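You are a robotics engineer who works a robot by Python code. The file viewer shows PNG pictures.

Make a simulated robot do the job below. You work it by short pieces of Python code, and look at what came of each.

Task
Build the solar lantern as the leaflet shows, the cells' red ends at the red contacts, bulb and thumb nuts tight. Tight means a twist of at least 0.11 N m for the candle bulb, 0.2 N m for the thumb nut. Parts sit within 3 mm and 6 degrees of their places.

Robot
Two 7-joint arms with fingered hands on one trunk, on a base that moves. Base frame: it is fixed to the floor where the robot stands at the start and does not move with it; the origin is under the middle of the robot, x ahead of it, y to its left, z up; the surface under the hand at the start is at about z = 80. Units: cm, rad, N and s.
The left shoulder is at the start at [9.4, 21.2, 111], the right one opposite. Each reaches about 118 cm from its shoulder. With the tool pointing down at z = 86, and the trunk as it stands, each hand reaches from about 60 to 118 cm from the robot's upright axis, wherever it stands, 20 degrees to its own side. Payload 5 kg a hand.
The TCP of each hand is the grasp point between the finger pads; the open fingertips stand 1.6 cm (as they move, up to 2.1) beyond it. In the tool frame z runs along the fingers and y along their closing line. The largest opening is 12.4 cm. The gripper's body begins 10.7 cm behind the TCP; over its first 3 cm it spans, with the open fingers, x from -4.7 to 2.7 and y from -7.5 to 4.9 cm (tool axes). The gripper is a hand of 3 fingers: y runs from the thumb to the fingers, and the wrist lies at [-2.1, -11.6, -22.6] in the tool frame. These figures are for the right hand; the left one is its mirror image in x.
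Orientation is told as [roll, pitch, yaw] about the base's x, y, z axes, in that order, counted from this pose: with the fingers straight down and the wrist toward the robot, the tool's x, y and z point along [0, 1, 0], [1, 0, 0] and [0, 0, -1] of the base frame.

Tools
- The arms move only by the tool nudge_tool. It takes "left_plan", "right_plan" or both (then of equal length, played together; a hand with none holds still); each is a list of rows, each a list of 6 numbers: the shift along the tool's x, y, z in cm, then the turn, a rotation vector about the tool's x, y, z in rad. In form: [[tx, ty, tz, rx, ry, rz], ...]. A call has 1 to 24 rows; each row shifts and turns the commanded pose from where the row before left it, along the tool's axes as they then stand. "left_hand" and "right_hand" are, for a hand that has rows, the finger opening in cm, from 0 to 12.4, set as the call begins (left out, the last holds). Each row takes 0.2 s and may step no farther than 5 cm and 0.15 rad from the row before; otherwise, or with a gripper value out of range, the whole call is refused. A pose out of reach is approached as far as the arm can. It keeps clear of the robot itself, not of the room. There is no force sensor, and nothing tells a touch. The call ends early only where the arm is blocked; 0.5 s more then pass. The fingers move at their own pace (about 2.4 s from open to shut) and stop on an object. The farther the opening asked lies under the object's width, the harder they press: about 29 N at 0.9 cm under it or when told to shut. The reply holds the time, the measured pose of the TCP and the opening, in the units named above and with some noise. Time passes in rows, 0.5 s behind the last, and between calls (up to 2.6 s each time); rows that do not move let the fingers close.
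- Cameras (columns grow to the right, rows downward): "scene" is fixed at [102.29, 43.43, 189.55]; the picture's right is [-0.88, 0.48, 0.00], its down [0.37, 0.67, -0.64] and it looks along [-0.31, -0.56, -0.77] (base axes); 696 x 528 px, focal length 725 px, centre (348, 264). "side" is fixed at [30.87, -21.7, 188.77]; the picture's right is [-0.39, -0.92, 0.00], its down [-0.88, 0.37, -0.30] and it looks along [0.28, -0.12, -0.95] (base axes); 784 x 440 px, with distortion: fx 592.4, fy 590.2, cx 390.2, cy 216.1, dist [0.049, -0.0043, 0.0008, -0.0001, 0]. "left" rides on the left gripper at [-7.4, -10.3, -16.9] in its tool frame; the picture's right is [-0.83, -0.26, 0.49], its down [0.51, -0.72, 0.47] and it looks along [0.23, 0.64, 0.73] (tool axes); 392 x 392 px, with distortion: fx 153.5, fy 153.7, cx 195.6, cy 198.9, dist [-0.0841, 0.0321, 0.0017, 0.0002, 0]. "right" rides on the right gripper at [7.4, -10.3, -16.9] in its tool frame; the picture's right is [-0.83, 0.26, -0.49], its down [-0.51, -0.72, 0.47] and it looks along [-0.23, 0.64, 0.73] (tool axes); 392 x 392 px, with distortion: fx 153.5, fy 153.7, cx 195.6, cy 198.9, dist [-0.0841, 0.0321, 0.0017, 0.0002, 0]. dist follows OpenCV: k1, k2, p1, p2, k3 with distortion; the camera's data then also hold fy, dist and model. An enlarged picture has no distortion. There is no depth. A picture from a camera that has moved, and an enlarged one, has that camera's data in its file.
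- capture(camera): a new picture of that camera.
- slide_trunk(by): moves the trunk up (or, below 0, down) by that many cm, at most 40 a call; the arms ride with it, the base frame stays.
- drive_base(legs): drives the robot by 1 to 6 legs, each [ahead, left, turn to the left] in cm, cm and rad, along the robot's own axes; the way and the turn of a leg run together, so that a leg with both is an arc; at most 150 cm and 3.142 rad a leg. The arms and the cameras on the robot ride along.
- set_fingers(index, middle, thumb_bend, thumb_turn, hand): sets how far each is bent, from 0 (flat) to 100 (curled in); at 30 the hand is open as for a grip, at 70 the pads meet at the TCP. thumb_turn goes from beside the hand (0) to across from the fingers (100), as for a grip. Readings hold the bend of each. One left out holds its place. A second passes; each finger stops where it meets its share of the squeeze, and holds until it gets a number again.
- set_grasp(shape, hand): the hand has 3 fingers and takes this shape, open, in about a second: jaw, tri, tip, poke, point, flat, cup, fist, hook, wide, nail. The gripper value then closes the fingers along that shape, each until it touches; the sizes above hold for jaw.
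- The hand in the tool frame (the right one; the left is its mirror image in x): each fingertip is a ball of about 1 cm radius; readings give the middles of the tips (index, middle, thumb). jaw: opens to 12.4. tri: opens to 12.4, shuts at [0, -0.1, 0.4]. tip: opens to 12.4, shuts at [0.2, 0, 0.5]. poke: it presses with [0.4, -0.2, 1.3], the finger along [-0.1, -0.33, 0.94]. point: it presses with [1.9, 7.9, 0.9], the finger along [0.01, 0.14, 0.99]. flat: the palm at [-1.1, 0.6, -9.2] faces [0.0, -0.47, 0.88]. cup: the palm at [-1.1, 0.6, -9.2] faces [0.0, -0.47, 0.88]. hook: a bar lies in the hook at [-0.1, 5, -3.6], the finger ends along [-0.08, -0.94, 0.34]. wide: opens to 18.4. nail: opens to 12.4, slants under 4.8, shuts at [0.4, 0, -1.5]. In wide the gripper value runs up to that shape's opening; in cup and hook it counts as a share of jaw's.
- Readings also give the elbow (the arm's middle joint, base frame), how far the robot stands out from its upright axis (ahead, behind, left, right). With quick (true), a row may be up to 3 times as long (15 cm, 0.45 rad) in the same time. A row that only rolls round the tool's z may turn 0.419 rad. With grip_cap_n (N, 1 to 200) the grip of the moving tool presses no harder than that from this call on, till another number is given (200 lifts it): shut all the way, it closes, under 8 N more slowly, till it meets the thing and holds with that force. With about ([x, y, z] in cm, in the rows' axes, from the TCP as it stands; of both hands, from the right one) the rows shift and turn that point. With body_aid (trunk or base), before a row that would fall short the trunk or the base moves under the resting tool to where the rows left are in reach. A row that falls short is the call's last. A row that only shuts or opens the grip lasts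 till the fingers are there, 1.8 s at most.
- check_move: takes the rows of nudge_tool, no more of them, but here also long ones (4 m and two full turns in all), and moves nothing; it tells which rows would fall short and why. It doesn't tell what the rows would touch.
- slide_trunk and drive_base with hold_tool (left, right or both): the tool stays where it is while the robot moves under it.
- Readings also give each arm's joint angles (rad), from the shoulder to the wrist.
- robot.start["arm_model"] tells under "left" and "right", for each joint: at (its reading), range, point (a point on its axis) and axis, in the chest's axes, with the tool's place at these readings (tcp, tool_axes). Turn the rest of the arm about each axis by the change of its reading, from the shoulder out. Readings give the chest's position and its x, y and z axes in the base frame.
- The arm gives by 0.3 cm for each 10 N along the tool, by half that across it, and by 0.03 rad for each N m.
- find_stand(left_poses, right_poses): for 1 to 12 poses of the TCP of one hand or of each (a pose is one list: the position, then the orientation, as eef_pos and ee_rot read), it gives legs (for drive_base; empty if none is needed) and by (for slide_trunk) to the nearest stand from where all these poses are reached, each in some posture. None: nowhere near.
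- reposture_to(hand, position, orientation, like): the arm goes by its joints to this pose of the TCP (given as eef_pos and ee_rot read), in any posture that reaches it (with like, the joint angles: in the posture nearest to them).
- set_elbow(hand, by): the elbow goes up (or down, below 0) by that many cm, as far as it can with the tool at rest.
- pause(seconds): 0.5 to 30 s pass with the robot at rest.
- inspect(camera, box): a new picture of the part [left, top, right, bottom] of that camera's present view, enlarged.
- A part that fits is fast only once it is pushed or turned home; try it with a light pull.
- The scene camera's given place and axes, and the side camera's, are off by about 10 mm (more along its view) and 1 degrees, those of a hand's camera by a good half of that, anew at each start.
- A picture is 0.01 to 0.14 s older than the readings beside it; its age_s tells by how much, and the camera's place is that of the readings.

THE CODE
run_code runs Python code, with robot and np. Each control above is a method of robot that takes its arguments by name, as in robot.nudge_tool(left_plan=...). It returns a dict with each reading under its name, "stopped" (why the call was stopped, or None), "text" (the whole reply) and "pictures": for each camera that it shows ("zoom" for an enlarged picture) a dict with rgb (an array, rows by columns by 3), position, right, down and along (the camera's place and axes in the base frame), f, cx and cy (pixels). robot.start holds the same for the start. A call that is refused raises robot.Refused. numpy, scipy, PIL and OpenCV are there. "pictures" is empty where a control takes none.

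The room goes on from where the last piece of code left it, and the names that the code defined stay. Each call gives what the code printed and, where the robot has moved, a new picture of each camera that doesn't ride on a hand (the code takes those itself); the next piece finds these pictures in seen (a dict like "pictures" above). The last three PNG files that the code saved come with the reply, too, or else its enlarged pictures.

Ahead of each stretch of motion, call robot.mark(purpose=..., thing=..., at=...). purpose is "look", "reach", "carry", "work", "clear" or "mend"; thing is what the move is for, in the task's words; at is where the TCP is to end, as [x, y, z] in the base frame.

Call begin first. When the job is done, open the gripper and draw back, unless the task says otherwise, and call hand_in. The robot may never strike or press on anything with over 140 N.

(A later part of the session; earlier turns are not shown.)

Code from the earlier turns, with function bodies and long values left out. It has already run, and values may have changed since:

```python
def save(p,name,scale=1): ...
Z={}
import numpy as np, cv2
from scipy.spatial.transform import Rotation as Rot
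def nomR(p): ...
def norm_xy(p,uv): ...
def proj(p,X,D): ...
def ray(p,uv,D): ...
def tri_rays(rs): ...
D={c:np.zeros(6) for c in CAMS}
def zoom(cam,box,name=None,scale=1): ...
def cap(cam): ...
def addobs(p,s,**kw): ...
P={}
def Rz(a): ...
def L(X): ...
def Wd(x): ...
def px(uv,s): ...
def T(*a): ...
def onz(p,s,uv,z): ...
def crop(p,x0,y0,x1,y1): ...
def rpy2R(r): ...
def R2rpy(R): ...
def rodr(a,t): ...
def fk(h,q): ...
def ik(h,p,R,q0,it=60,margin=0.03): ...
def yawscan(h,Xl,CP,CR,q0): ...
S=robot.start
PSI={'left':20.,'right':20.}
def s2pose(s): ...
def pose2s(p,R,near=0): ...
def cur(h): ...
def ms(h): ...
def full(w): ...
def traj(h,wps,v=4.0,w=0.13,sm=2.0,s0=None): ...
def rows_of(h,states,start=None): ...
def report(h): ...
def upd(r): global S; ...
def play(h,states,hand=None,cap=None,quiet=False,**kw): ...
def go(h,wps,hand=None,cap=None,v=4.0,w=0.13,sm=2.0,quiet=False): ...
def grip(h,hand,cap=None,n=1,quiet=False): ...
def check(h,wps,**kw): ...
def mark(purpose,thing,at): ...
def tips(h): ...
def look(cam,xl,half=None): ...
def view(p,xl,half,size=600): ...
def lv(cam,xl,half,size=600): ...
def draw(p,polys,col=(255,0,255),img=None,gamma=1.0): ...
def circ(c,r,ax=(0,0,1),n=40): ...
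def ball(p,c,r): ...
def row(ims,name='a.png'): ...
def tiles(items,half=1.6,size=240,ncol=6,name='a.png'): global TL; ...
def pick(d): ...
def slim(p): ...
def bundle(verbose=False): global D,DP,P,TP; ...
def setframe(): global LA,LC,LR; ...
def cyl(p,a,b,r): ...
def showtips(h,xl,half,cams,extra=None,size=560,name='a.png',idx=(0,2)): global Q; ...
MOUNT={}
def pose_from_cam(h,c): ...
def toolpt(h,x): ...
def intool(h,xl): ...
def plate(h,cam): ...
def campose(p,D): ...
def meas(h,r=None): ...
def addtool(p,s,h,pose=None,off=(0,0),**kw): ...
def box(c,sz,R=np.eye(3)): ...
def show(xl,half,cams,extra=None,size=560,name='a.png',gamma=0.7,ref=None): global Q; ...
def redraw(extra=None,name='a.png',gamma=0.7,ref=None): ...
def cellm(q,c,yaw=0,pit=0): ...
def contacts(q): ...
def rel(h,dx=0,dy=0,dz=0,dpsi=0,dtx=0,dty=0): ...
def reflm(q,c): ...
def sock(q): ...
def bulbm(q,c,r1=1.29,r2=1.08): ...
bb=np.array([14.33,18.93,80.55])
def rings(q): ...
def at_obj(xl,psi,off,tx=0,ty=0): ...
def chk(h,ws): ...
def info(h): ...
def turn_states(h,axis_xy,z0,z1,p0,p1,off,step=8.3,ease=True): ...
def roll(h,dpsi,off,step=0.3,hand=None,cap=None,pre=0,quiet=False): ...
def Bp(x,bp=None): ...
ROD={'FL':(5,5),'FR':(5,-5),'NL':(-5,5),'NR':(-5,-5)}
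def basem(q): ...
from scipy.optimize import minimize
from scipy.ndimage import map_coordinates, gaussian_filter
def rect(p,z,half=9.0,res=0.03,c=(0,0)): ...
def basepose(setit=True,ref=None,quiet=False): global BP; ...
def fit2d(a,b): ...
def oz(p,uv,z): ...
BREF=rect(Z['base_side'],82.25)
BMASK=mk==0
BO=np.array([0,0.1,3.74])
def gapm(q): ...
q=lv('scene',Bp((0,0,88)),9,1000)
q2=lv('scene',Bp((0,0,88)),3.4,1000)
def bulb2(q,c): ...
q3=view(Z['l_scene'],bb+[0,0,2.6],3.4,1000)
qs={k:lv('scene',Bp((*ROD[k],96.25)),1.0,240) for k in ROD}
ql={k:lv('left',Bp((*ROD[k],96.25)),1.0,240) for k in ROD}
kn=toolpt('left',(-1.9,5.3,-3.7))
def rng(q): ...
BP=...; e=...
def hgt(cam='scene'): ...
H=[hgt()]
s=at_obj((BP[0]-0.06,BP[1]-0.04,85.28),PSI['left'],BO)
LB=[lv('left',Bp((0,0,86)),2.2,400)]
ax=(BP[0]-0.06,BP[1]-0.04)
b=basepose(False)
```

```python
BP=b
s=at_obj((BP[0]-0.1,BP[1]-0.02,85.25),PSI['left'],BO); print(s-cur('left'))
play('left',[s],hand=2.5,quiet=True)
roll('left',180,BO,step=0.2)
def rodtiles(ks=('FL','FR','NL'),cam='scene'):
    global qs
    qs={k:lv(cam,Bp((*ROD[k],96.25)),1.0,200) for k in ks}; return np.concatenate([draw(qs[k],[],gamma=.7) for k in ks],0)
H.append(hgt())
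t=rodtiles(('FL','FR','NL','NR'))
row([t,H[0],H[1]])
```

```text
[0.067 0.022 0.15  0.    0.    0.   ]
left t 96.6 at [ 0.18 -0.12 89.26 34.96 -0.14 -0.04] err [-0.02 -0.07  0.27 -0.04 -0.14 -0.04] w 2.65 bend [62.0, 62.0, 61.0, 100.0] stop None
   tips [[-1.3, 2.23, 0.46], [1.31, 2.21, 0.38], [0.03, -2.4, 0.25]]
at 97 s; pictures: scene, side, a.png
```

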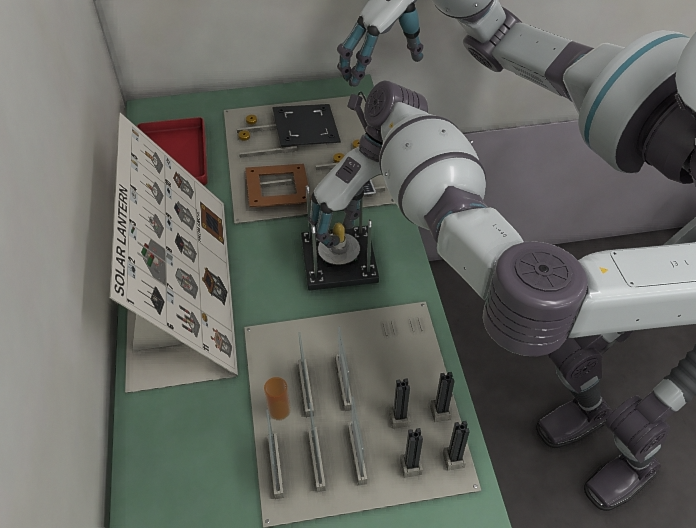

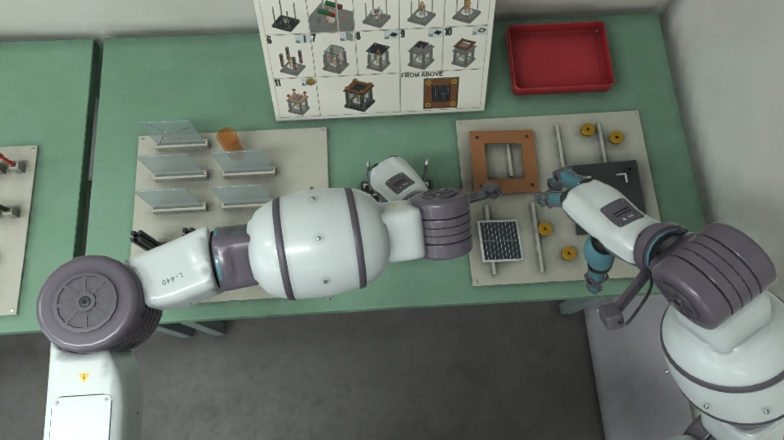

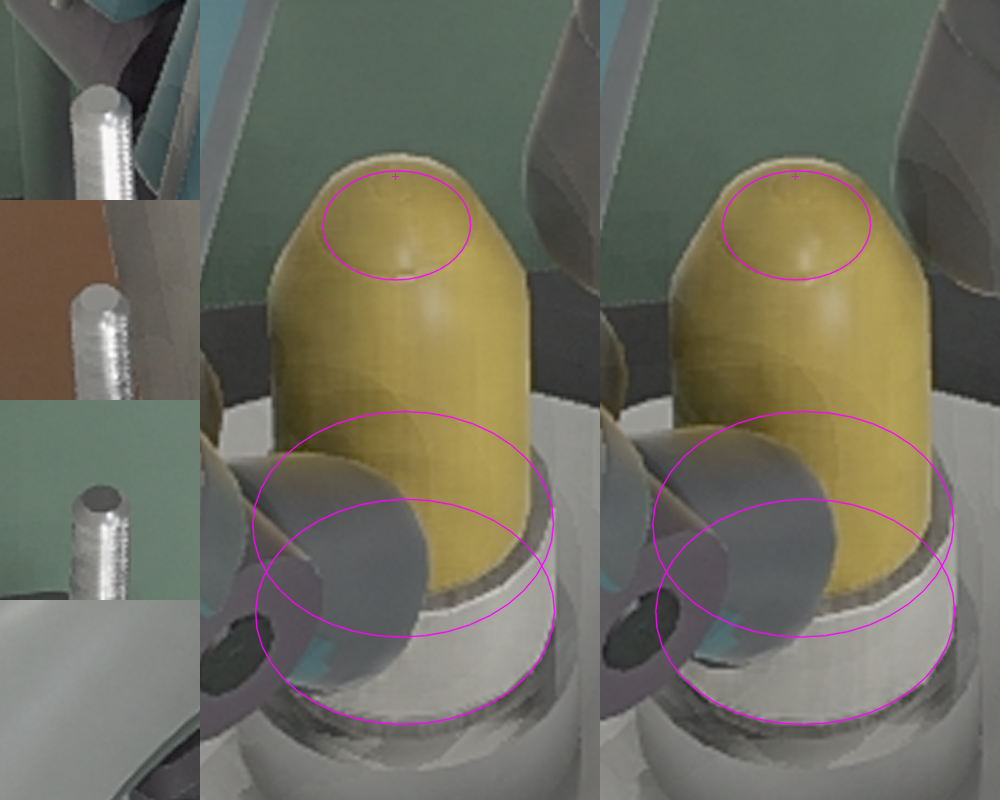

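```python
lib8='''
def rectB(p,bp,z=82.25,half=9.0,res=0.03):
    n=int(2*half/res); g=(np.arange(n)-(n-1)/2)*res
    X=Bp(np.stack([-g[:,None]+0*g[None,:],-g[None,:]+0*g[:,None],np.full((n,n),z)],-1).reshape(-1,3),bp)
    uv=proj(p,Wd(X),D).reshape(n,n,2).astype(np.float32)
    return cv2.remap(np.ascontiguousarray(p['rgb']),uv[...,0],uv[...,1],cv2.INTER_CUBIC)
def track(cam,ref,mask=True,b0=None,rin=5.0,z=82.25,search=6):
    res=0.03; cur_=rect(look(cam,(0,0,82.2),10.5),z).astype(float); ref=ref.astype(float); n=ref.shape[0]
    g=(np.arange(n)-(n-1)/2)*res; xx,yy=-g[:,None]+0*g,-g[None,:]+0*g[:,None]
    gm=np.hypot(*np.gradient(gaussian_filter(ref.mean(2),3)))
    m=(np.maximum(abs(xx),abs(yy))<7.4)&(np.hypot(xx,yy)>rin)&(gm>0.6)&mask
    I,J=np.nonzero(m); I,J=I[::4],J[::4]; pts=np.stack([xx[I,J],yy[I,J],0*I],1); b=(BP if b0 is None else b0).copy()
    for sg in(7,3,1.2):
        R_=gaussian_filter(ref,(sg,sg,0))[I,J]; C_=gaussian_filter(cur_,(sg,sg,0))
        def f(v):
            q=Bp(pts,v*[1,1,10]); co=[(n-1)/2-q[:,0]/res,(n-1)/2-q[:,1]/res]
            d=np.stack([map_coordinates(C_[...,k],co,order=1) for k in range(3)],1)-R_; e=(d**2).sum(1)
            return (e/(e+35**2)).mean()
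        v0=b/[1,1,10]
        if sg==7 and search: v0=min([v0+[0,0,a/10] for a in np.arange(-5*search,search+.1,1.5)],key=f)
        s=minimize(f,v0,method='Nelder-Mead',options=dict(initial_simplex=np.vstack([v0,v0+np.eye(3)*sg*0.02]),xatol=2e-3,fatol=1e-5)); b=s.x*[1,1,10]
    return b,round(s.fun,2)
'''
open('lib8.py','w').write(lib8); exec(lib8)
RREF=rectB(look('right',(0,0,82.2),10.5),BP); SREF=rectB(look('scene',(0,0,82.2),10.5),BP)
ax=(BP[0]-0.1,BP[1]+0.03)
play('left',[at_obj((*ax,85.25),35,BO)],quiet=True) if False else None
grip('left',0,cap=14,quiet=True); print(S['left_fingertips'],S['left_width'])
LB=[lv('left',Bp((0,0,86)),2.0,260)]
psi=35; zc=85.25
for d in (45,25,25,25,25,25):
    play('left',turn_states('left',ax,zc,85.0,psi,psi-d,BO,ease=False)); psi-=d; zc=85.0
    tr=[track('right',RREF),track('scene',SREF),track('side',BREF,BMASK)]; print('   ',S['left_fingertips'],[(t[0].round(2).tolist(),t[1]) for t in tr])
    LB.append(lv('left',Bp((0,0,86)),2.0,260))
    tb=min(tr,key=lambda t:t[1]); e=ms('left')-cur('left')
    if abs(tb[0][2]-BP[2])>2 or e[3]>0.25: break
row([draw(q,[],gamma=.7) for q in LB])
```

```text
[[-1.26, 1.63, 0.48], [1.18, 1.61, 0.45], [0.0, -1.68, 0.31]] 1.43
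left t 99.6 at [  0.17   0.07  89.13 -10.03   0.11  -0.07] err [-0.01 -0.01  0.39 -0.03  0.11 -0.07] w 1.39 bend [67.0, 67.0, 65.0, 100.0] stop None
    [[-1.31, 1.51, 0.5], [1.29, 1.53, 0.47], [-0.07, -1.7, 0.36]] [([0.37, 0.01, -0.75], np.float64(0.19)), ([0.38, 0.04, -0.75], np.float64(0.13)), ([0.38, 0.04, -0.77], np.float64(0.43))]
left t 100.8 at [  0.19   0.12  89.17 -35.19   0.21  -0.25] err [-0.01 -0.01  0.43 -0.19  0.21 -0.25] w 1.28 bend [67.0, 67.0, 66.0, 100.0] stop None
    [[-1.34, 1.46, 0.45], [1.29, 1.53, 0.47], [-0.02, -1.69, 0.32]] [([0.36, -0.0, -0.75], np.float64(0.22)), ([0.38, 0.04, -0.76], np.float64(0.2)), ([0.39, 0.04, -0.74], np.float64(0.26))]
left t 102.1 at [  0.22   0.14  89.06 -59.99   0.09  -0.35] err [-0.01 -0.01  0.32  0.01  0.09 -0.35] w 1.24 bend [67.0, 67.0, 66.0, 100.0] stop None
    [[-1.34, 1.46, 0.45], [1.29, 1.53, 0.47], [0.07, -1.58, 0.35]] [([0.42, 0.03, -0.69], np.float64(0.25)), ([0.38, 0.03, -0.78], np.float64(0.24)), ([0.39, 0.04, -0.75], np.float64(0.31))]
left t 103.2 at [  0.27   0.28  89.13 -84.94  -0.25   0.03] err [-0.    0.12  0.39  0.06 -0.25  0.03] w 1.31 bend [67.0, 67.0, 66.0, 100.0] stop None
    [[-1.29, 1.53, 0.55], [1.29, 1.53, 0.47], [-0.03, -1.7, 0.35]] [([0.41, -0.03, -0.81], np.float64(0.21)), ([0.37, 0.01, -0.79], np.float64(0.58)), ([0.39, 0.04, -0.75], np.float64(0.3))]
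left t 104.4 at [   0.27    0.18   89.12 -110.1    -0.39    0.14] err [-0.05  0.02  0.38 -0.1  -0.39  0.14] w 1.28 bend [67.0, 67.0, 65.0, 100.0] stop None
    [[-1.22, 1.38, 0.51], [1.29, 1.53, 0.47], [-0.03, -1.7, 0.35]] [([0.41, -0.03, -0.8], np.float64(0.21)), ([0.37, 0.02, -0.82], np.float64(0.62)), ([0.39, 0.04, -0.76], np.float64(0.28))]
left t 105.6 at [   0.34    0.18   89.04 -134.96   -0.13    0.04] err [-0.02  0.04  0.3   0.04 -0.13  0.04] w 1.29 bend [67.0, 67.0, 65.0, 100.0] stop None
    [[-1.22, 1.38, 0.51], [1.29, 1.53, 0.47], [-0.03, -1.7, 0.35]] [([0.41, -0.04, -0.81], np.float64(0.2)), ([0.87, -0.34, 4.12], np.float64(0.67)), ([0.39, 0.04, -0.77], np.float64(0.25))]
at 106 s; pictures: scene, side, a.png
```

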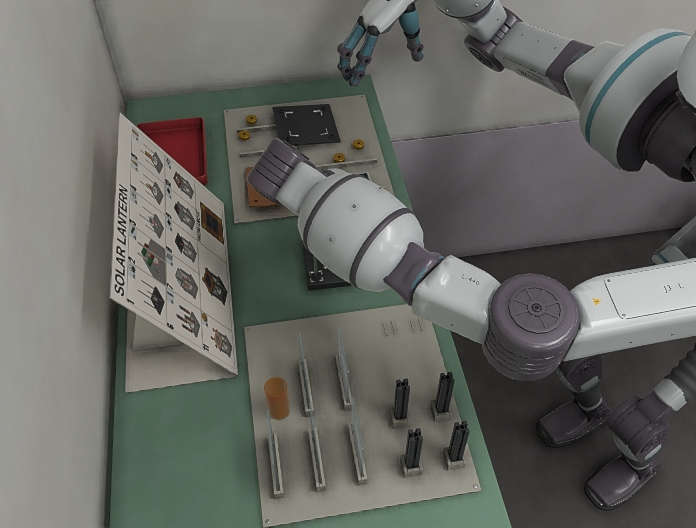

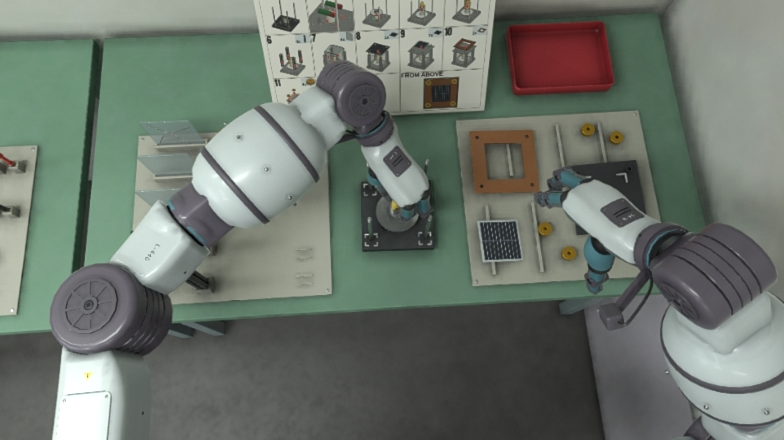

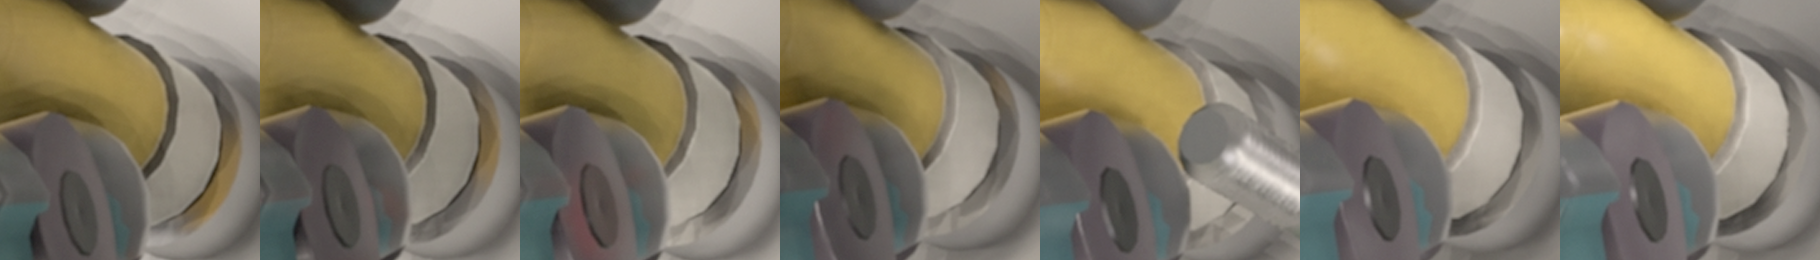

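```python
def unwrap(q,c,r,z0,z1,a0,a1,n=720,m=120):
    a=np.radians(np.linspace(a0,a1,n)); z=np.linspace(z1,z0,m)
    X=np.stack([c[0]+r*np.cos(a)[None,:]+0*z[:,None],c[1]+r*np.sin(a)[None,:]+0*z[:,None],z[:,None]+0*a[None,:]],-1)
    uv=proj(q,Wd(X.reshape(-1,3)),D).reshape(m,n,2).astype(np.float32); return cv2.remap(np.ascontiguousarray(q['rgb']),uv[...,0],uv[...,1],cv2.INTER_CUBIC)
ims=[]
for q in LB:
    cpos=L(campose(q,D)[0]); a=np.degrees(np.arctan2(cpos[1]-BP[1],cpos[0]-BP[0]))
    u=unwrap(q,BP,1.27,84.95,86.9,a-60,a+90,750,100).astype(float); u=(u-u.min())/(u.max()-u.min())*255; ims.append(u)
save(np.concatenate(ims,0),'a.png')
```

```text
at 106 s; pictures: a.png
```

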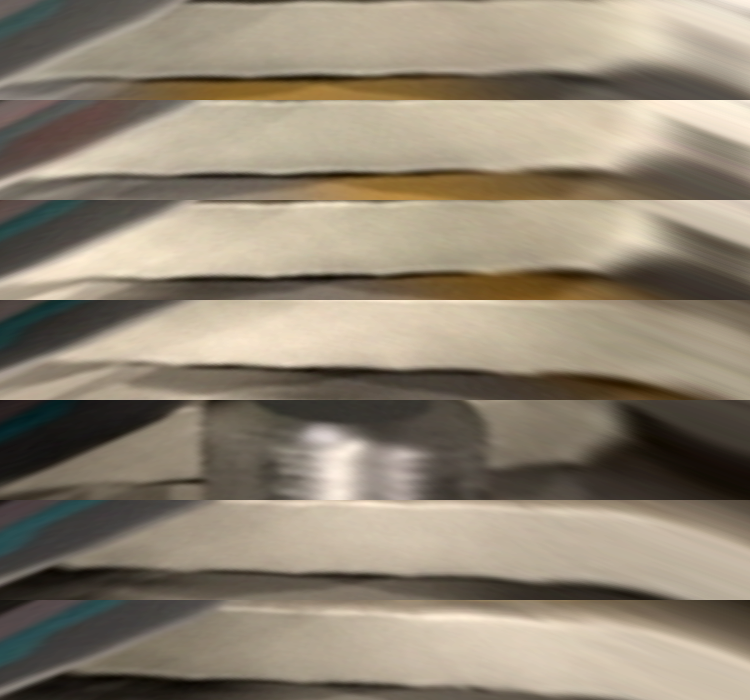

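```python
def toolview(h,xt,half,size=500):
    """view fixed in the tool frame, free of pose noise"""
    c=cap(h); Rc=MOUNT[h][1]; xc=(np.array(xt,float)-MOUNT[h][0])@Rc; X=c['position']+nomR(c)@xc
    sv=dict(DP); DP.clear()
    try: return lv(h,L(X),half,size)
    finally: DP.update(sv)
def enh(q,g=0.8):
    u=q['rgb'].astype(float); lo,hi=np.percentile(u,[1,99]); return (255*np.clip((u-lo)/(hi-lo),0,1)**g).astype(np.uint8)
T0=toolview('left',(0,0.1,3.2),1.8,560)
play('left',turn_states('left',ax,zc,zc,psi,psi-13,BO,ease=False)); psi-=13
print(S['left_fingertips'],track('side',BREF,BMASK))
T1=toolview('left',(0,0.1,3.2),1.8,560)
row([enh(T0),enh(T1)])
```

```text
left t 106.4 at [   0.4     0.12   89.06 -148.37   -0.09    0.03] err [ 0.03  0.    0.32 -0.37 -0.09  0.03] w 1.27 bend [67.0, 67.0, 65.0, 100.0] stop None
[[-1.22, 1.38, 0.51], [1.29, 1.53, 0.47], [-0.03, -1.7, 0.35]] (array([ 0.389,  0.037, -0.755]), np.float64(0.23))
at 106 s; pictures: scene, side, a.png
```

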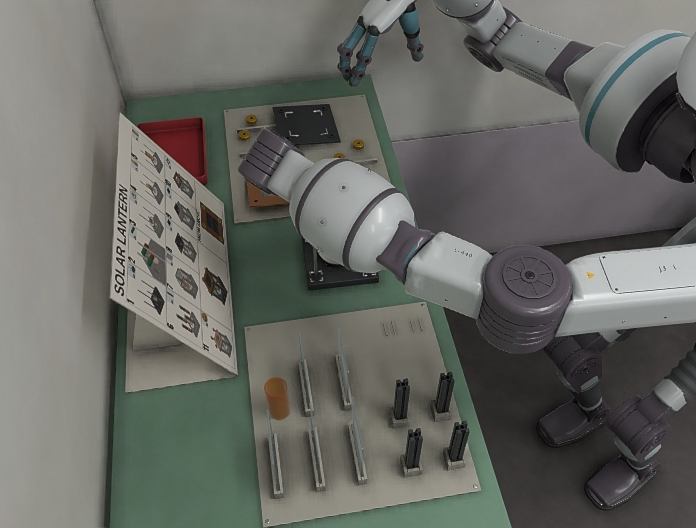

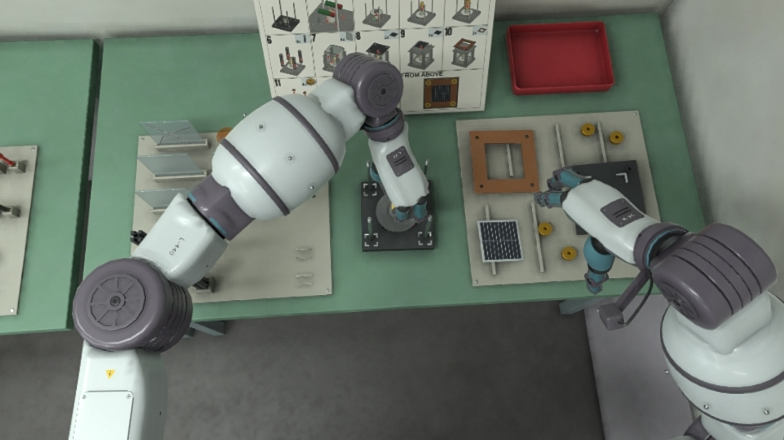

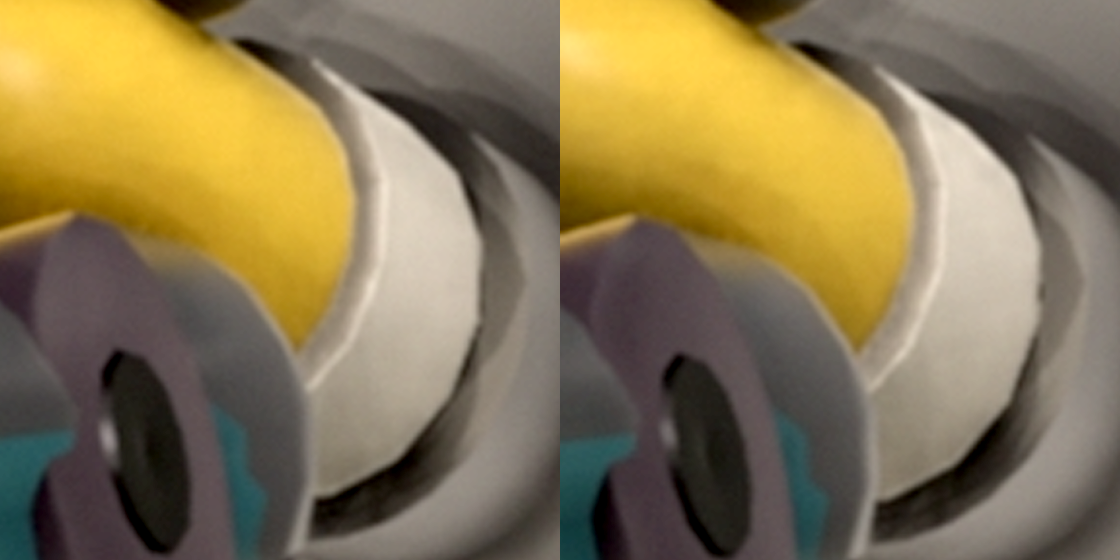

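```python
def toolproj(h,q,xt):
    """project tool-frame points into a hand camera picture"""
    d=D[h]; Rc=MOUNT[h][1]@Rot.from_rotvec(d[3:]).as_matrix(); c=MOUNT[h][0]+MOUNT[h][1]@d[:3]; Y=(np.array(xt,float)-c)@Rc
    return Y[...,:2]/Y[...,2:]*q['f']+[q['cx'],q['cy']]
def phase(h,q,c,r,z0,z1,a0,a1,N=14,sign=-1):
    a=np.radians(np.linspace(a0,a1,160)); z=np.linspace(z0,z1,60)
    X=np.stack([c[0]+r*np.cos(a)[None,:]+0*z[:,None],c[1]+r*np.sin(a)[None,:]+0*z[:,None],z[:,None]+0*a[None,:]],-1)
    uv=toolproj(h,q,X).astype(np.float32); u=cv2.remap(np.ascontiguousarray(q['rgb']),uv[...,0],uv[...,1],cv2.INTER_CUBIC).astype(float).mean(2)
    g=sign*np.gradient(gaussian_filter(u,(2,1.5)),axis=0); k=g[2:-2].argmax(0)+2; i=np.arange(len(k)); den=g[k-1,i]-2*g[k,i]+g[k+1,i]; e=k+0.5*(g[k-1,i]-g[k+1,i])/np.where(abs(den)>1e-6,den,1)
    t=a-a.mean(); A=np.stack([t**0,t,t**2,t**3,np.cos(N*a),np.sin(N*a)],1); w=np.ones(len(a))
    for _ in range(6):
        co=np.linalg.lstsq(A*w[:,None],e*w,rcond=None)[0]; rs=e-A@co; w=1/np.sqrt(1+(rs/0.6)**2)**2
    return round(float(np.degrees(np.arctan2(co[5],co[4]))/N),1),round(float(np.hypot(co[4],co[5])),2),round(float(np.median(abs(rs))),2)
bph=lambda q:phase('left',q,(0,0.1),1.27,3.3,4.2,185,275)
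print(bph(T0),bph(T1))
play('left',[at_obj((*ax,85.2),psi,BO)],hand=2.5,quiet=True)
roll('left',35-psi,BO,step=0.2); psi=35
H.append(hgt())
grip('left',0,cap=14,quiet=True); TV=[toolview('left',(0,0.1,3.2),1.8,400)]; p0=bph(TV[0]); print(p0,S['left_fingertips'])
zc=85.2
for d in (39,39,33,33,33):
    play('left',turn_states('left',ax,zc,84.95,psi,psi-d,BO,ease=False)); psi-=d; zc=84.95
    tr=[track('right',RREF),track('side',BREF,BMASK)]; TV.append(toolview('left',(0,0.1,3.2),1.8,400)); p1=bph(TV[-1])
    print('   ',p1,S['left_fingertips'],[(t[0].round(2).tolist(),t[1]) for t in tr])
    tb=min(tr,key=lambda t:t[1]); dph=(p1[0]-p0[0]+12.86)%25.71-12.86
    if abs(tb[0][2]-BP[2])>2 or abs(dph)>4: break
row([enh(q) for q in TV]); row(H[-2:],'b.png')
```

```text
(3.2, 0.66, 0.37) (5.0, 0.91, 0.5)
left t 111.0 at [ 0.25  0.01 89.03 34.75 -0.05 -0.21] err [ 0.04  0.    0.09 -0.25 -0.05 -0.21] w 2.59 bend [61.0, 62.0, 62.0, 100.0] stop None
   tips [[-1.22, 2.13, 0.51], [1.28, 2.24, 0.38], [0.01, -2.35, 0.34]]
(4.1, 0.87, 0.44) [[-1.35, 1.51, 0.57], [1.2, 1.45, 0.49], [0.13, -1.84, 0.27]]
left t 113.6 at [ 0.19  0.09 89.06 -4.1   0.09 -0.26] err [ 0.    0.02  0.37 -0.1   0.09 -0.26] w 1.28 bend [67.0, 67.0, 65.0, 100.0] stop None
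    (0.1, 0.84, 0.31) [[-1.38, 1.36, 0.43], [1.26, 1.42, 0.44], [-0.02, -1.72, 0.27]] [([0.41, 0.05, -0.86], np.float64(0.23)), ([0.38, 0.04, -0.77], np.float64(0.44))]
left t 115.1 at [  0.25   0.09  89.06 -43.29  -0.    -0.02] err [ 0.04 -0.05  0.37 -0.29 -0.   -0.02] w 1.26 bend [67.0, 68.0, 65.0, 100.0] stop None
    (3.4, 1.2, 0.46) [[-1.38, 1.36, 0.43], [1.26, 1.42, 0.44], [-0.02, -1.72, 0.27]] [([0.41, 0.05, -0.85], np.float64(0.23)), ([0.39, 0.04, -0.74], np.float64(0.28))]
left t 116.4 at [  0.28   0.12  89.02 -76.03  -0.2   -0.28] err [ 0.02 -0.04  0.33 -0.03 -0.2  -0.28] w 1.25 bend [67.0, 67.0, 65.0, 100.0] stop None
    (6.4, 1.07, 0.56) [[-1.38, 1.36, 0.43], [1.26, 1.42, 0.44], [0.11, -1.71, 0.26]] [([0.42, 0.06, -0.84], np.float64(0.22)), ([0.39, 0.04, -0.75], np.float64(0.31))]
left t 117.6 at [   0.35    0.22   89.05 -109.3    -0.03   -0.28] err [ 0.03  0.06  0.36 -0.3  -0.03 -0.28] w 1.09 bend [67.0, 67.0, 65.0, 100.0] stop None
    (7.3, 0.97, 0.39) [[-1.14, 1.41, 0.45], [1.26, 1.42, 0.44], [0.07, -1.79, 0.3]] [([0.36, 0.03, -0.33], np.float64(0.35)), ([0.39, 0.04, -0.77], np.float64(0.28))]
left t 119.0 at [   0.44    0.13   88.97 -142.3    -0.07   -0.17] err [ 0.08  0.01  0.28 -0.3  -0.07 -0.17] w 1.22 bend [68.0, 68.0, 65.0, 100.0] stop None
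    (4.3, 0.97, 0.34) [[-1.14, 1.41, 0.45], [1.26, 1.42, 0.44], [0.05, -1.81, 0.41]] [([0.42, 0.06, -0.86], np.float64(0.2)), ([0.39, 0.03, -0.76], np.float64(0.24))]
at 119 s; pictures: scene, side, b.png
```

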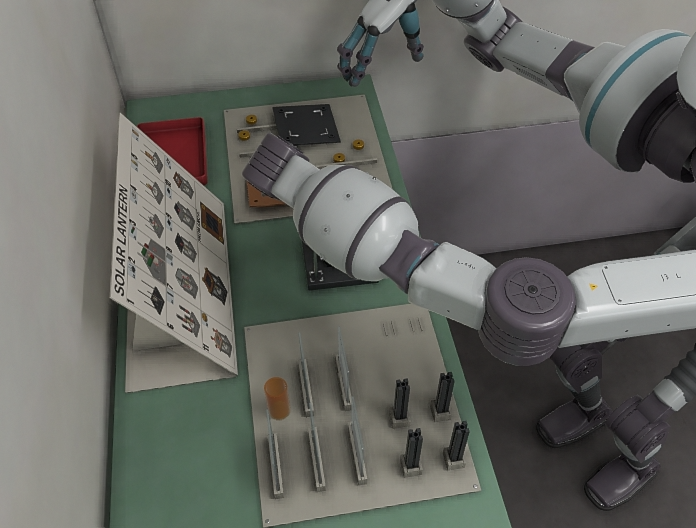

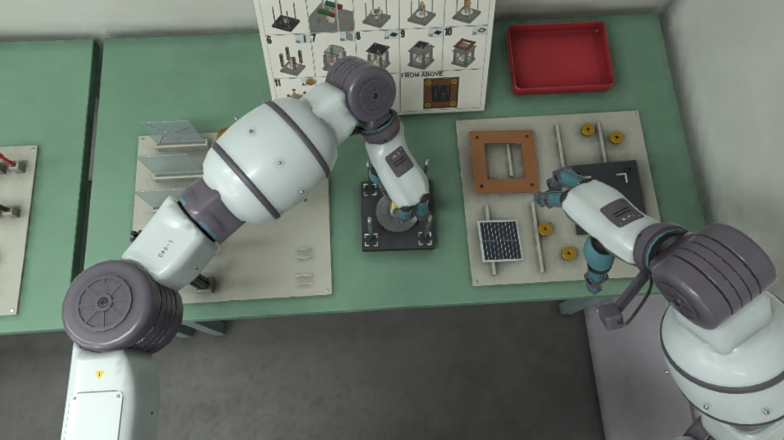

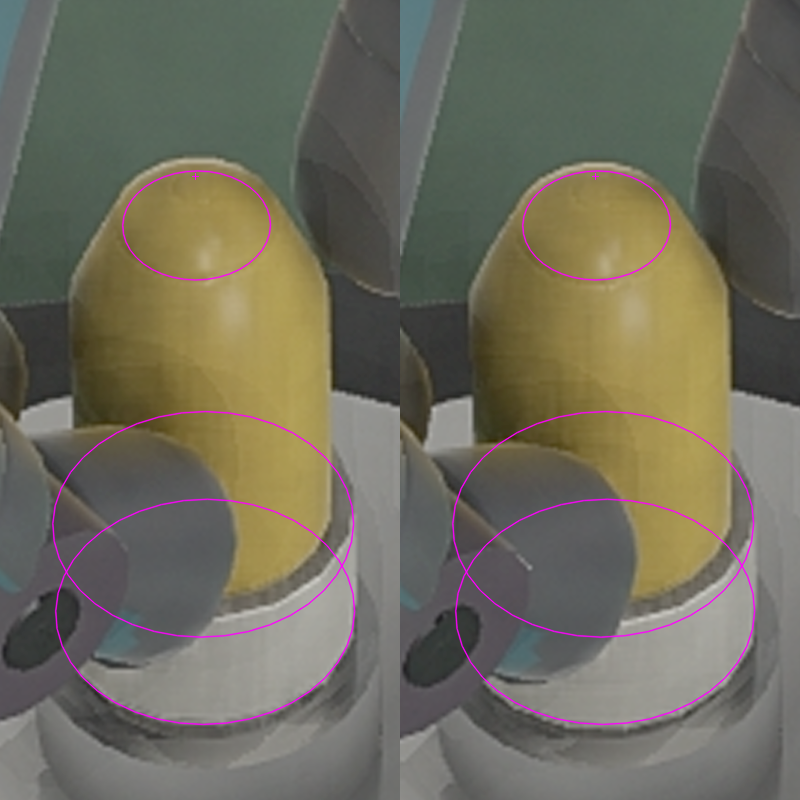

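```python
q=view(Z['b2'],(0,0,85),2,500); q2=view(Z['base_side'],(0,0,85),2,500)
row([draw(k,[circ((0,0,85.2),1.0)],(0,255,255),draw(k,[circ((0,0,85.0),1.0),circ((0,0,85.0),.4)],gamma=1)) for k in(q,q2)])
```

```text
at 119 s; pictures: a.png
```

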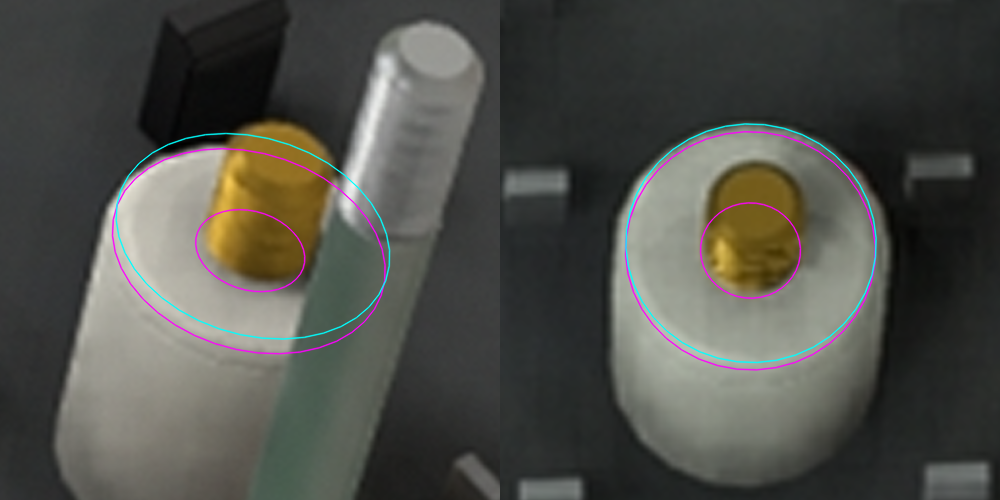

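```python
def bulb_stroke(steps):
    global psi,zc,TV
    play('left',[at_obj((*ax,85.15),psi,BO)],hand=2.5,quiet=True)
    roll('left',35-psi,BO,step=0.2,quiet=True); psi=35
    H.append(hgt())
    grip('left',0,cap=14,quiet=True); TV=[toolview('left',(0,0.1,3.2),1.8,400)]; p0=bph(TV[0]); print(p0,S['left_fingertips'])
    zc=85.15
    for d in steps:
        play('left',turn_states('left',ax,zc,84.9,psi,psi-d,BO,ease=False)); psi-=d; zc=84.9
        tr=[track('right',RREF),track('side',BREF,BMASK)]; TV.append(toolview('left',(0,0.1,3.2),1.8,400)); p1=bph(TV[-1])
        print('   ',p1,S['left_fingertips'],[(t[0].round(2).tolist(),t[1]) for t in tr])
        tb=min(tr,key=lambda t:t[1]); dph=(p1[0]-p0[0]+12.86)%25.71-12.86; p0=p1
        if abs(tb[0][2]-BP[2])>2 or abs(dph)>5: break
    row([enh(q) for q in TV[-2:]]+[cv2.resize(h,(200,400)) for h in H[-2:]])
bulb_stroke((37,37,37,37,32))
```

```text
(-4.8, 0.97, 0.49) [[-1.25, 1.7, 0.52], [1.25, 1.6, 0.48], [0.01, -1.73, 0.23]]
left t 126.5 at [ 0.16 -0.08 88.97 -2.32  0.11  0.05] err [-0.03 -0.15  0.33 -0.32  0.11  0.05] w 1.39 bend [66.0, 67.0, 66.0, 100.0] stop None
    (-5.5, 1.13, 0.41) [[-1.24, 1.61, 0.46], [1.28, 1.39, 0.4], [-0.01, -1.6, 0.31]] [([0.41, 0.07, -0.86], np.float64(0.21)), ([0.38, 0.04, -0.81], np.float64(0.46))]
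left t 128.1 at [  0.2    0.22  88.91 -39.23  -0.18  -0.02] err [-0.01  0.09  0.27 -0.23 -0.18 -0.02] w 1.4 bend [66.0, 67.0, 65.0, 100.0] stop None
    (-3.0, 1.05, 0.44) [[-1.24, 1.61, 0.46], [1.28, 1.39, 0.4], [-0.01, -1.6, 0.31]] [([0.43, 0.07, -0.88], np.float64(0.17)), ([0.39, 0.04, -0.74], np.float64(0.28))]
left t 129.5 at [  0.31   0.23  89.01 -76.26  -0.06  -0.05] err [ 0.05  0.06  0.37 -0.26 -0.06 -0.05] w 1.4 bend [66.0, 68.0, 65.0, 100.0] stop None
    (-3.6, 1.15, 0.42) [[-1.21, 1.49, 0.52], [1.28, 1.39, 0.4], [0.02, -1.71, 0.3]] [([0.41, 0.06, -0.85], np.float64(0.21)), ([0.39, 0.04, -0.75], np.float64(0.31))]
left t 131.0 at [   0.37    0.17   88.94 -112.99   -0.55   -0.03] err [ 0.05  0.01  0.3   0.01 -0.55 -0.03] w 1.39 bend [67.0, 67.0, 65.0, 100.0] stop None
    (-0.5, 0.99, 0.36) [[-1.27, 1.56, 0.43], [1.23, 1.52, 0.39], [0.02, -1.71, 0.3]] [([0.41, 0.08, -0.85], np.float64(0.19)), ([0.37, 0.02, -0.77], np.float64(0.27))]
left t 132.3 at [   0.38    0.05   88.95 -145.23   -0.71    0.33] err [ 0.02 -0.07  0.31 -0.23 -0.71  0.33] w 1.39 bend [67.0, 67.0, 65.0, 100.0] stop None
    (-0.8, 0.82, 0.32) [[-1.27, 1.56, 0.43], [1.23, 1.52, 0.39], [0.02, -1.71, 0.3]] [([0.34, 0.01, -1.05], np.float64(0.25)), ([0.31, -0.04, -1.01], np.float64(0.23))]
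at 132 s; pictures: scene, side, a.png
```

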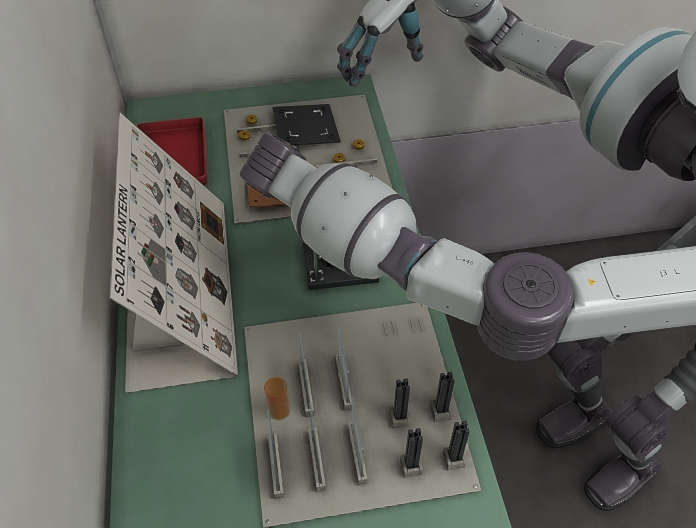

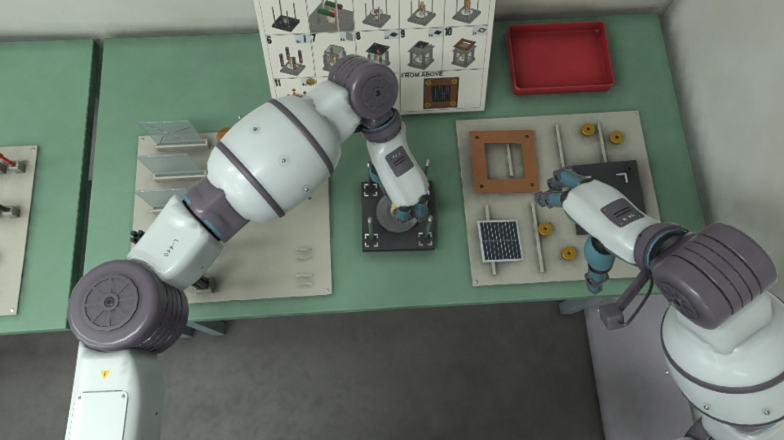

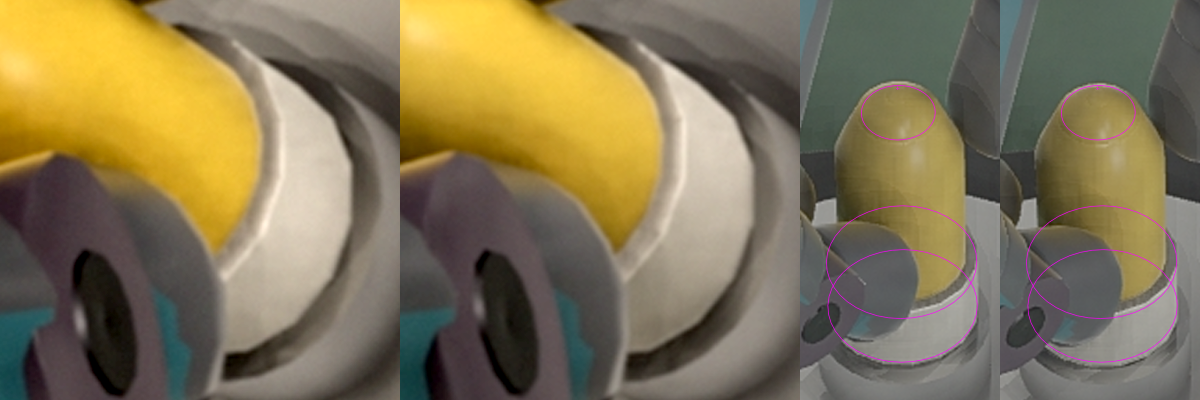

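```python
BP=np.array([0.31,-0.04,-1.01])
show(Bp((-4.3,-4.3,93.5)),3.6,['side','right'],extra=lambda q:[circ(Bp((-5,-5,z)),.3) for z in(92,93,94,95,96)],size=560)
```

```text
at 132 s; pictures: a.png
```

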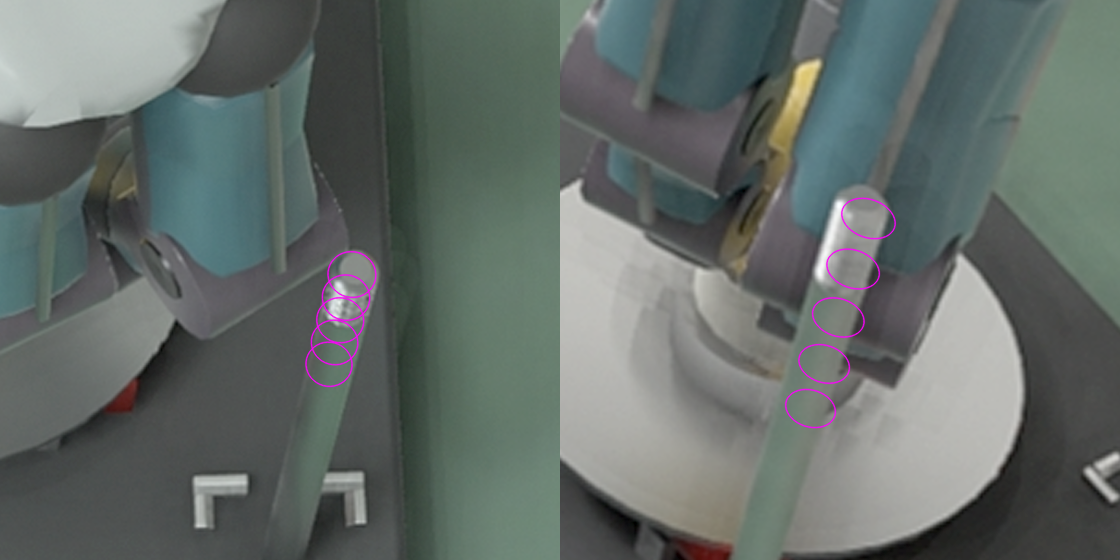

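```python
ax=(BP[0]-0.06,BP[1]+0.03)
bulb_stroke((37,37,37,37,32))
```

```text
(-5.3, 0.92, 0.37) [[-1.3, 1.67, 0.43], [1.27, 1.49, 0.39], [0.04, -1.73, 0.47]]
left t 139.6 at [-0.08  0.04 89.03 -2.22  0.1  -0.27] err [-0.23  0.05  0.39 -0.22  0.1  -0.27] w 0.92 bend [64.0, 68.0, 67.0, 100.0] stop None
    (-1.9, 0.83, 0.37) [[-1.38, 1.58, 0.59], [1.29, 1.24, 0.39], [-0.24, -1.59, 0.39]] [([0.32, -0.21, -1.16], np.float64(0.29)), ([1.1, -0.56, 6.34], np.float64(0.47))]
left t 141.1 at [  0.27   0.12  88.95 -39.07   0.19  -0.35] err [ 0.1   0.07  0.31 -0.07  0.19 -0.35] w 0.85 bend [63.0, 70.0, 67.0, 100.0] stop None
    (-6.4, 1.07, 0.82) [[-1.23, 1.8, 0.62], [1.3, 1.14, 0.28], [0.19, -1.59, 0.34]] [([0.31, -0.32, -3.61], np.float64(0.29)), ([0.37, -0.34, -3.72], np.float64(0.28))]
at 141 s; pictures: scene, side, a.png
```

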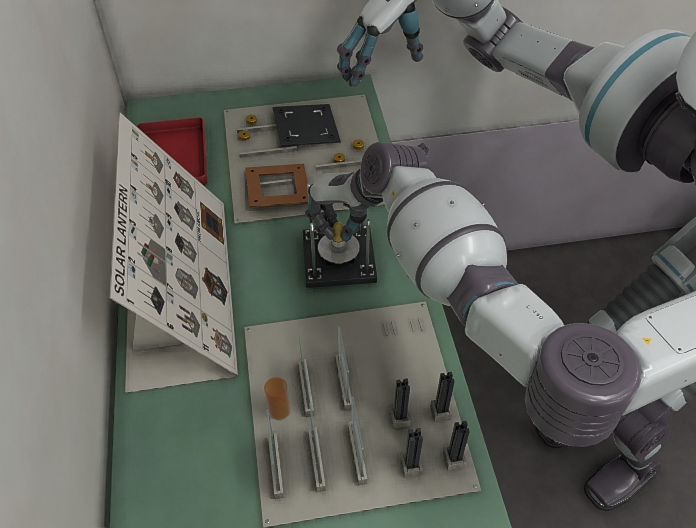

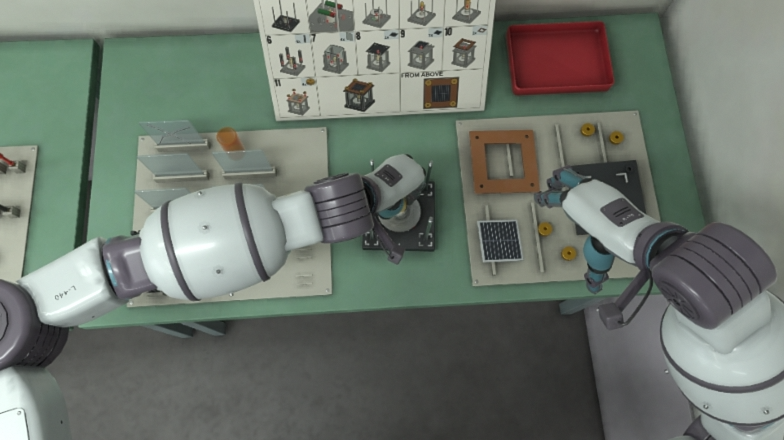

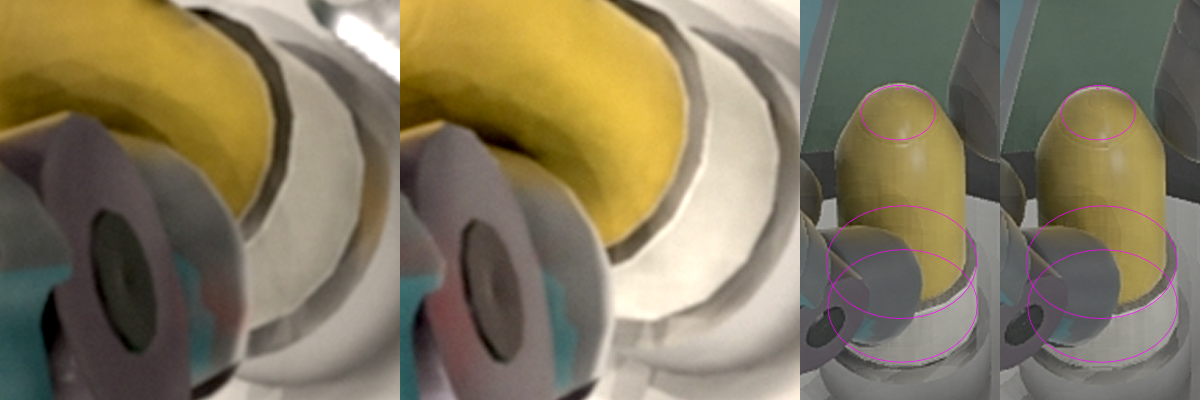

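```python
BP=np.array([0.35,-0.33,-3.7]); print(track('scene',SREF))
def collar(cam): 
    q=lv(cam,Bp((0,0,85.9)),1.7,460); return q
C0=collar('scene'); T0=toolview('left',(0,0.1,3.2),1.8,460)
ax=(0.27,-0.08)
play('left',turn_states('left',ax,84.88,84.82,psi,psi-13,BO,step=4.4,ease=False),cap=22,hand=0); psi-=13
print(S['left_fingertips'],track('side',BREF,BMASK),track('scene',SREF))
C1=collar('scene'); T1=toolview('left',(0,0.1,3.2),1.8,460); print(bph(T0),bph(T1))
row([enh(x) for x in(C0,C1,T0,T1)])
```

```text
(array([ 0.652, -0.121, -0.831]), np.float64(0.31))
left t 142.1 at [  0.3    0.07  88.9  -51.7   -0.12  -0.36] err [ 0.1   0.07  0.34  0.3  -0.12 -0.36] w 0.79 bend [64.0, 70.0, 68.0, 100.0] stop None
[[-1.38, 1.66, 0.56], [1.25, 0.93, 0.27], [0.21, -1.37, 0.3]] (array([ 0.308, -0.513, -5.212]), np.float64(0.3)) (array([ 0.309, -0.522, -5.203]), np.float64(0.36))
(1.2, 2.29, 3.2) (5.0, 1.13, 0.92)
at 142 s; pictures: scene, side, a.png
```

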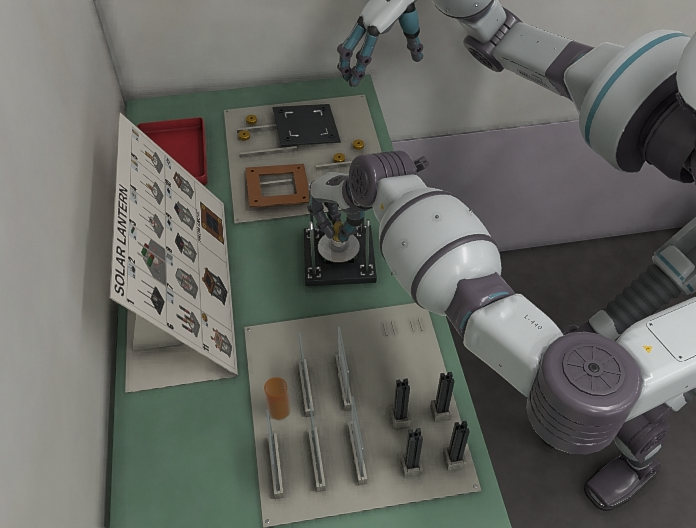

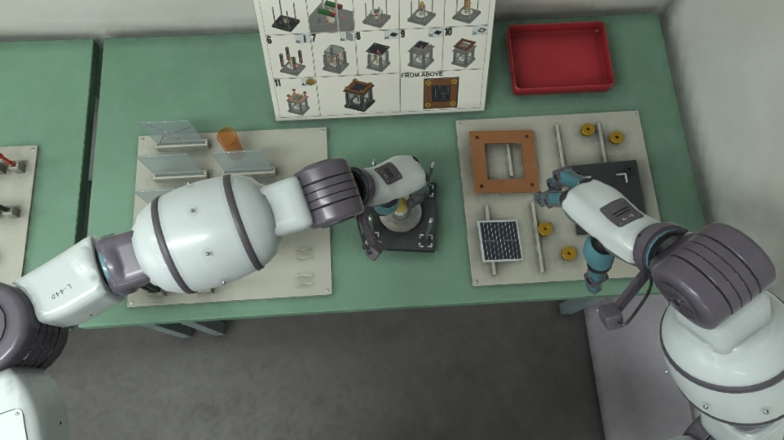

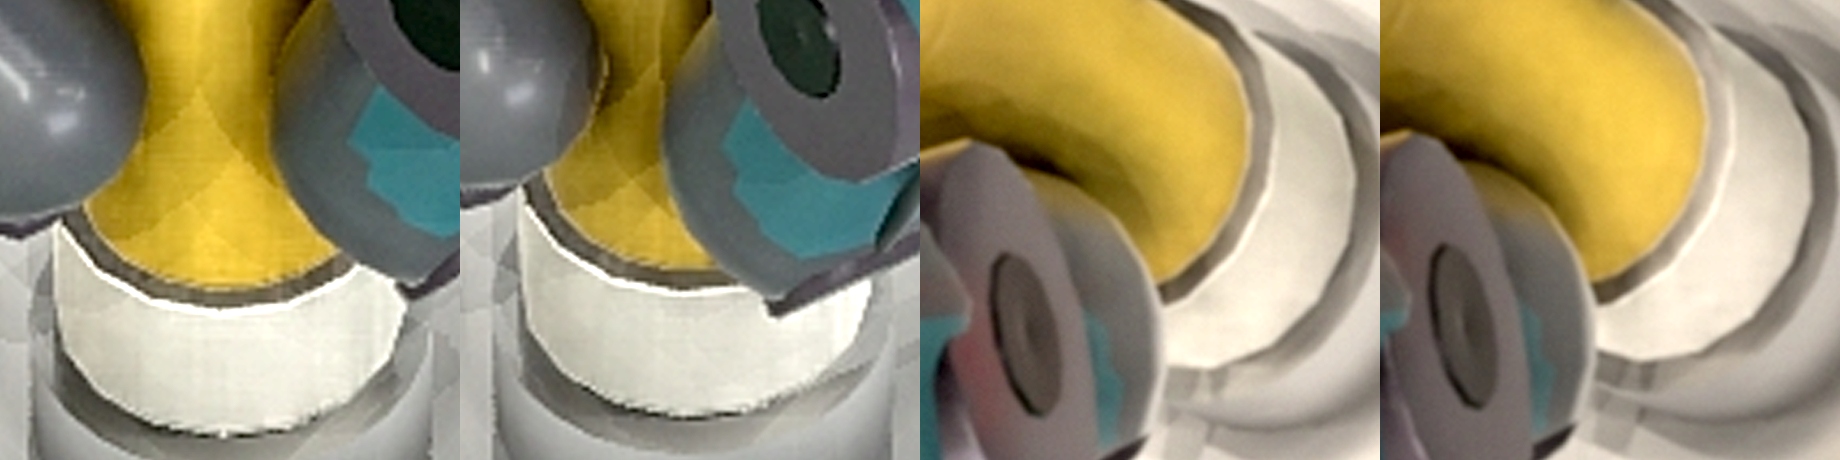

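```python
mark('clear','candle bulb',(0.3,0,100))
play('left',[rel('left',0.05,-0.2,0.3)],hand=2.6,quiet=True)
c=cur('left')
go('left',[(c[0],c[1],99,c[3]),(4,10,102,-58)],v=[3,4],sm=2)
print(track('side',BREF,BMASK),track('scene',SREF))
sl=L(P['sleeve']); print(sl)
def sleevem(q,c):
    c=np.array(c,float); return cyl(q,c,c-[0,0,7.5],1.83)+[circ(c,1.55)]
PAN={'NR':(3.6,27.95),'FR':(10.1,28.0),'NL':(3.4,40.4),'ML':(9.9,40.5),'X':(16.4,40.6)}
def panem(q,c,yaw=1.0,ztop=92.0,R=None):
    return box((c[0],c[1],ztop-5.7),(0.3,8.7,11.4),Rz(np.radians(yaw)) if R is None else R)
show((10,34,87),13,['side','scene'],extra=lambda q:sleevem(q,sl)+sum([panem(q,c) for c in PAN.values()],[]),size=900)
```

```text
left t 145.3 at [  3.89   9.88 102.14 -58.27  -0.26   0.23] err [-0.11 -0.12  0.14 -0.27 -0.26  0.23] w 2.48 bend [61.0, 61.0, 62.0, 100.0] stop None
(array([ 0.268, -0.69 , -5.964]), np.float64(0.04)) (array([ 0.264, -0.699, -5.968]), np.float64(0.34))
[14.978 31.033 88.066]
at 145 s; pictures: scene, side, a.png
```

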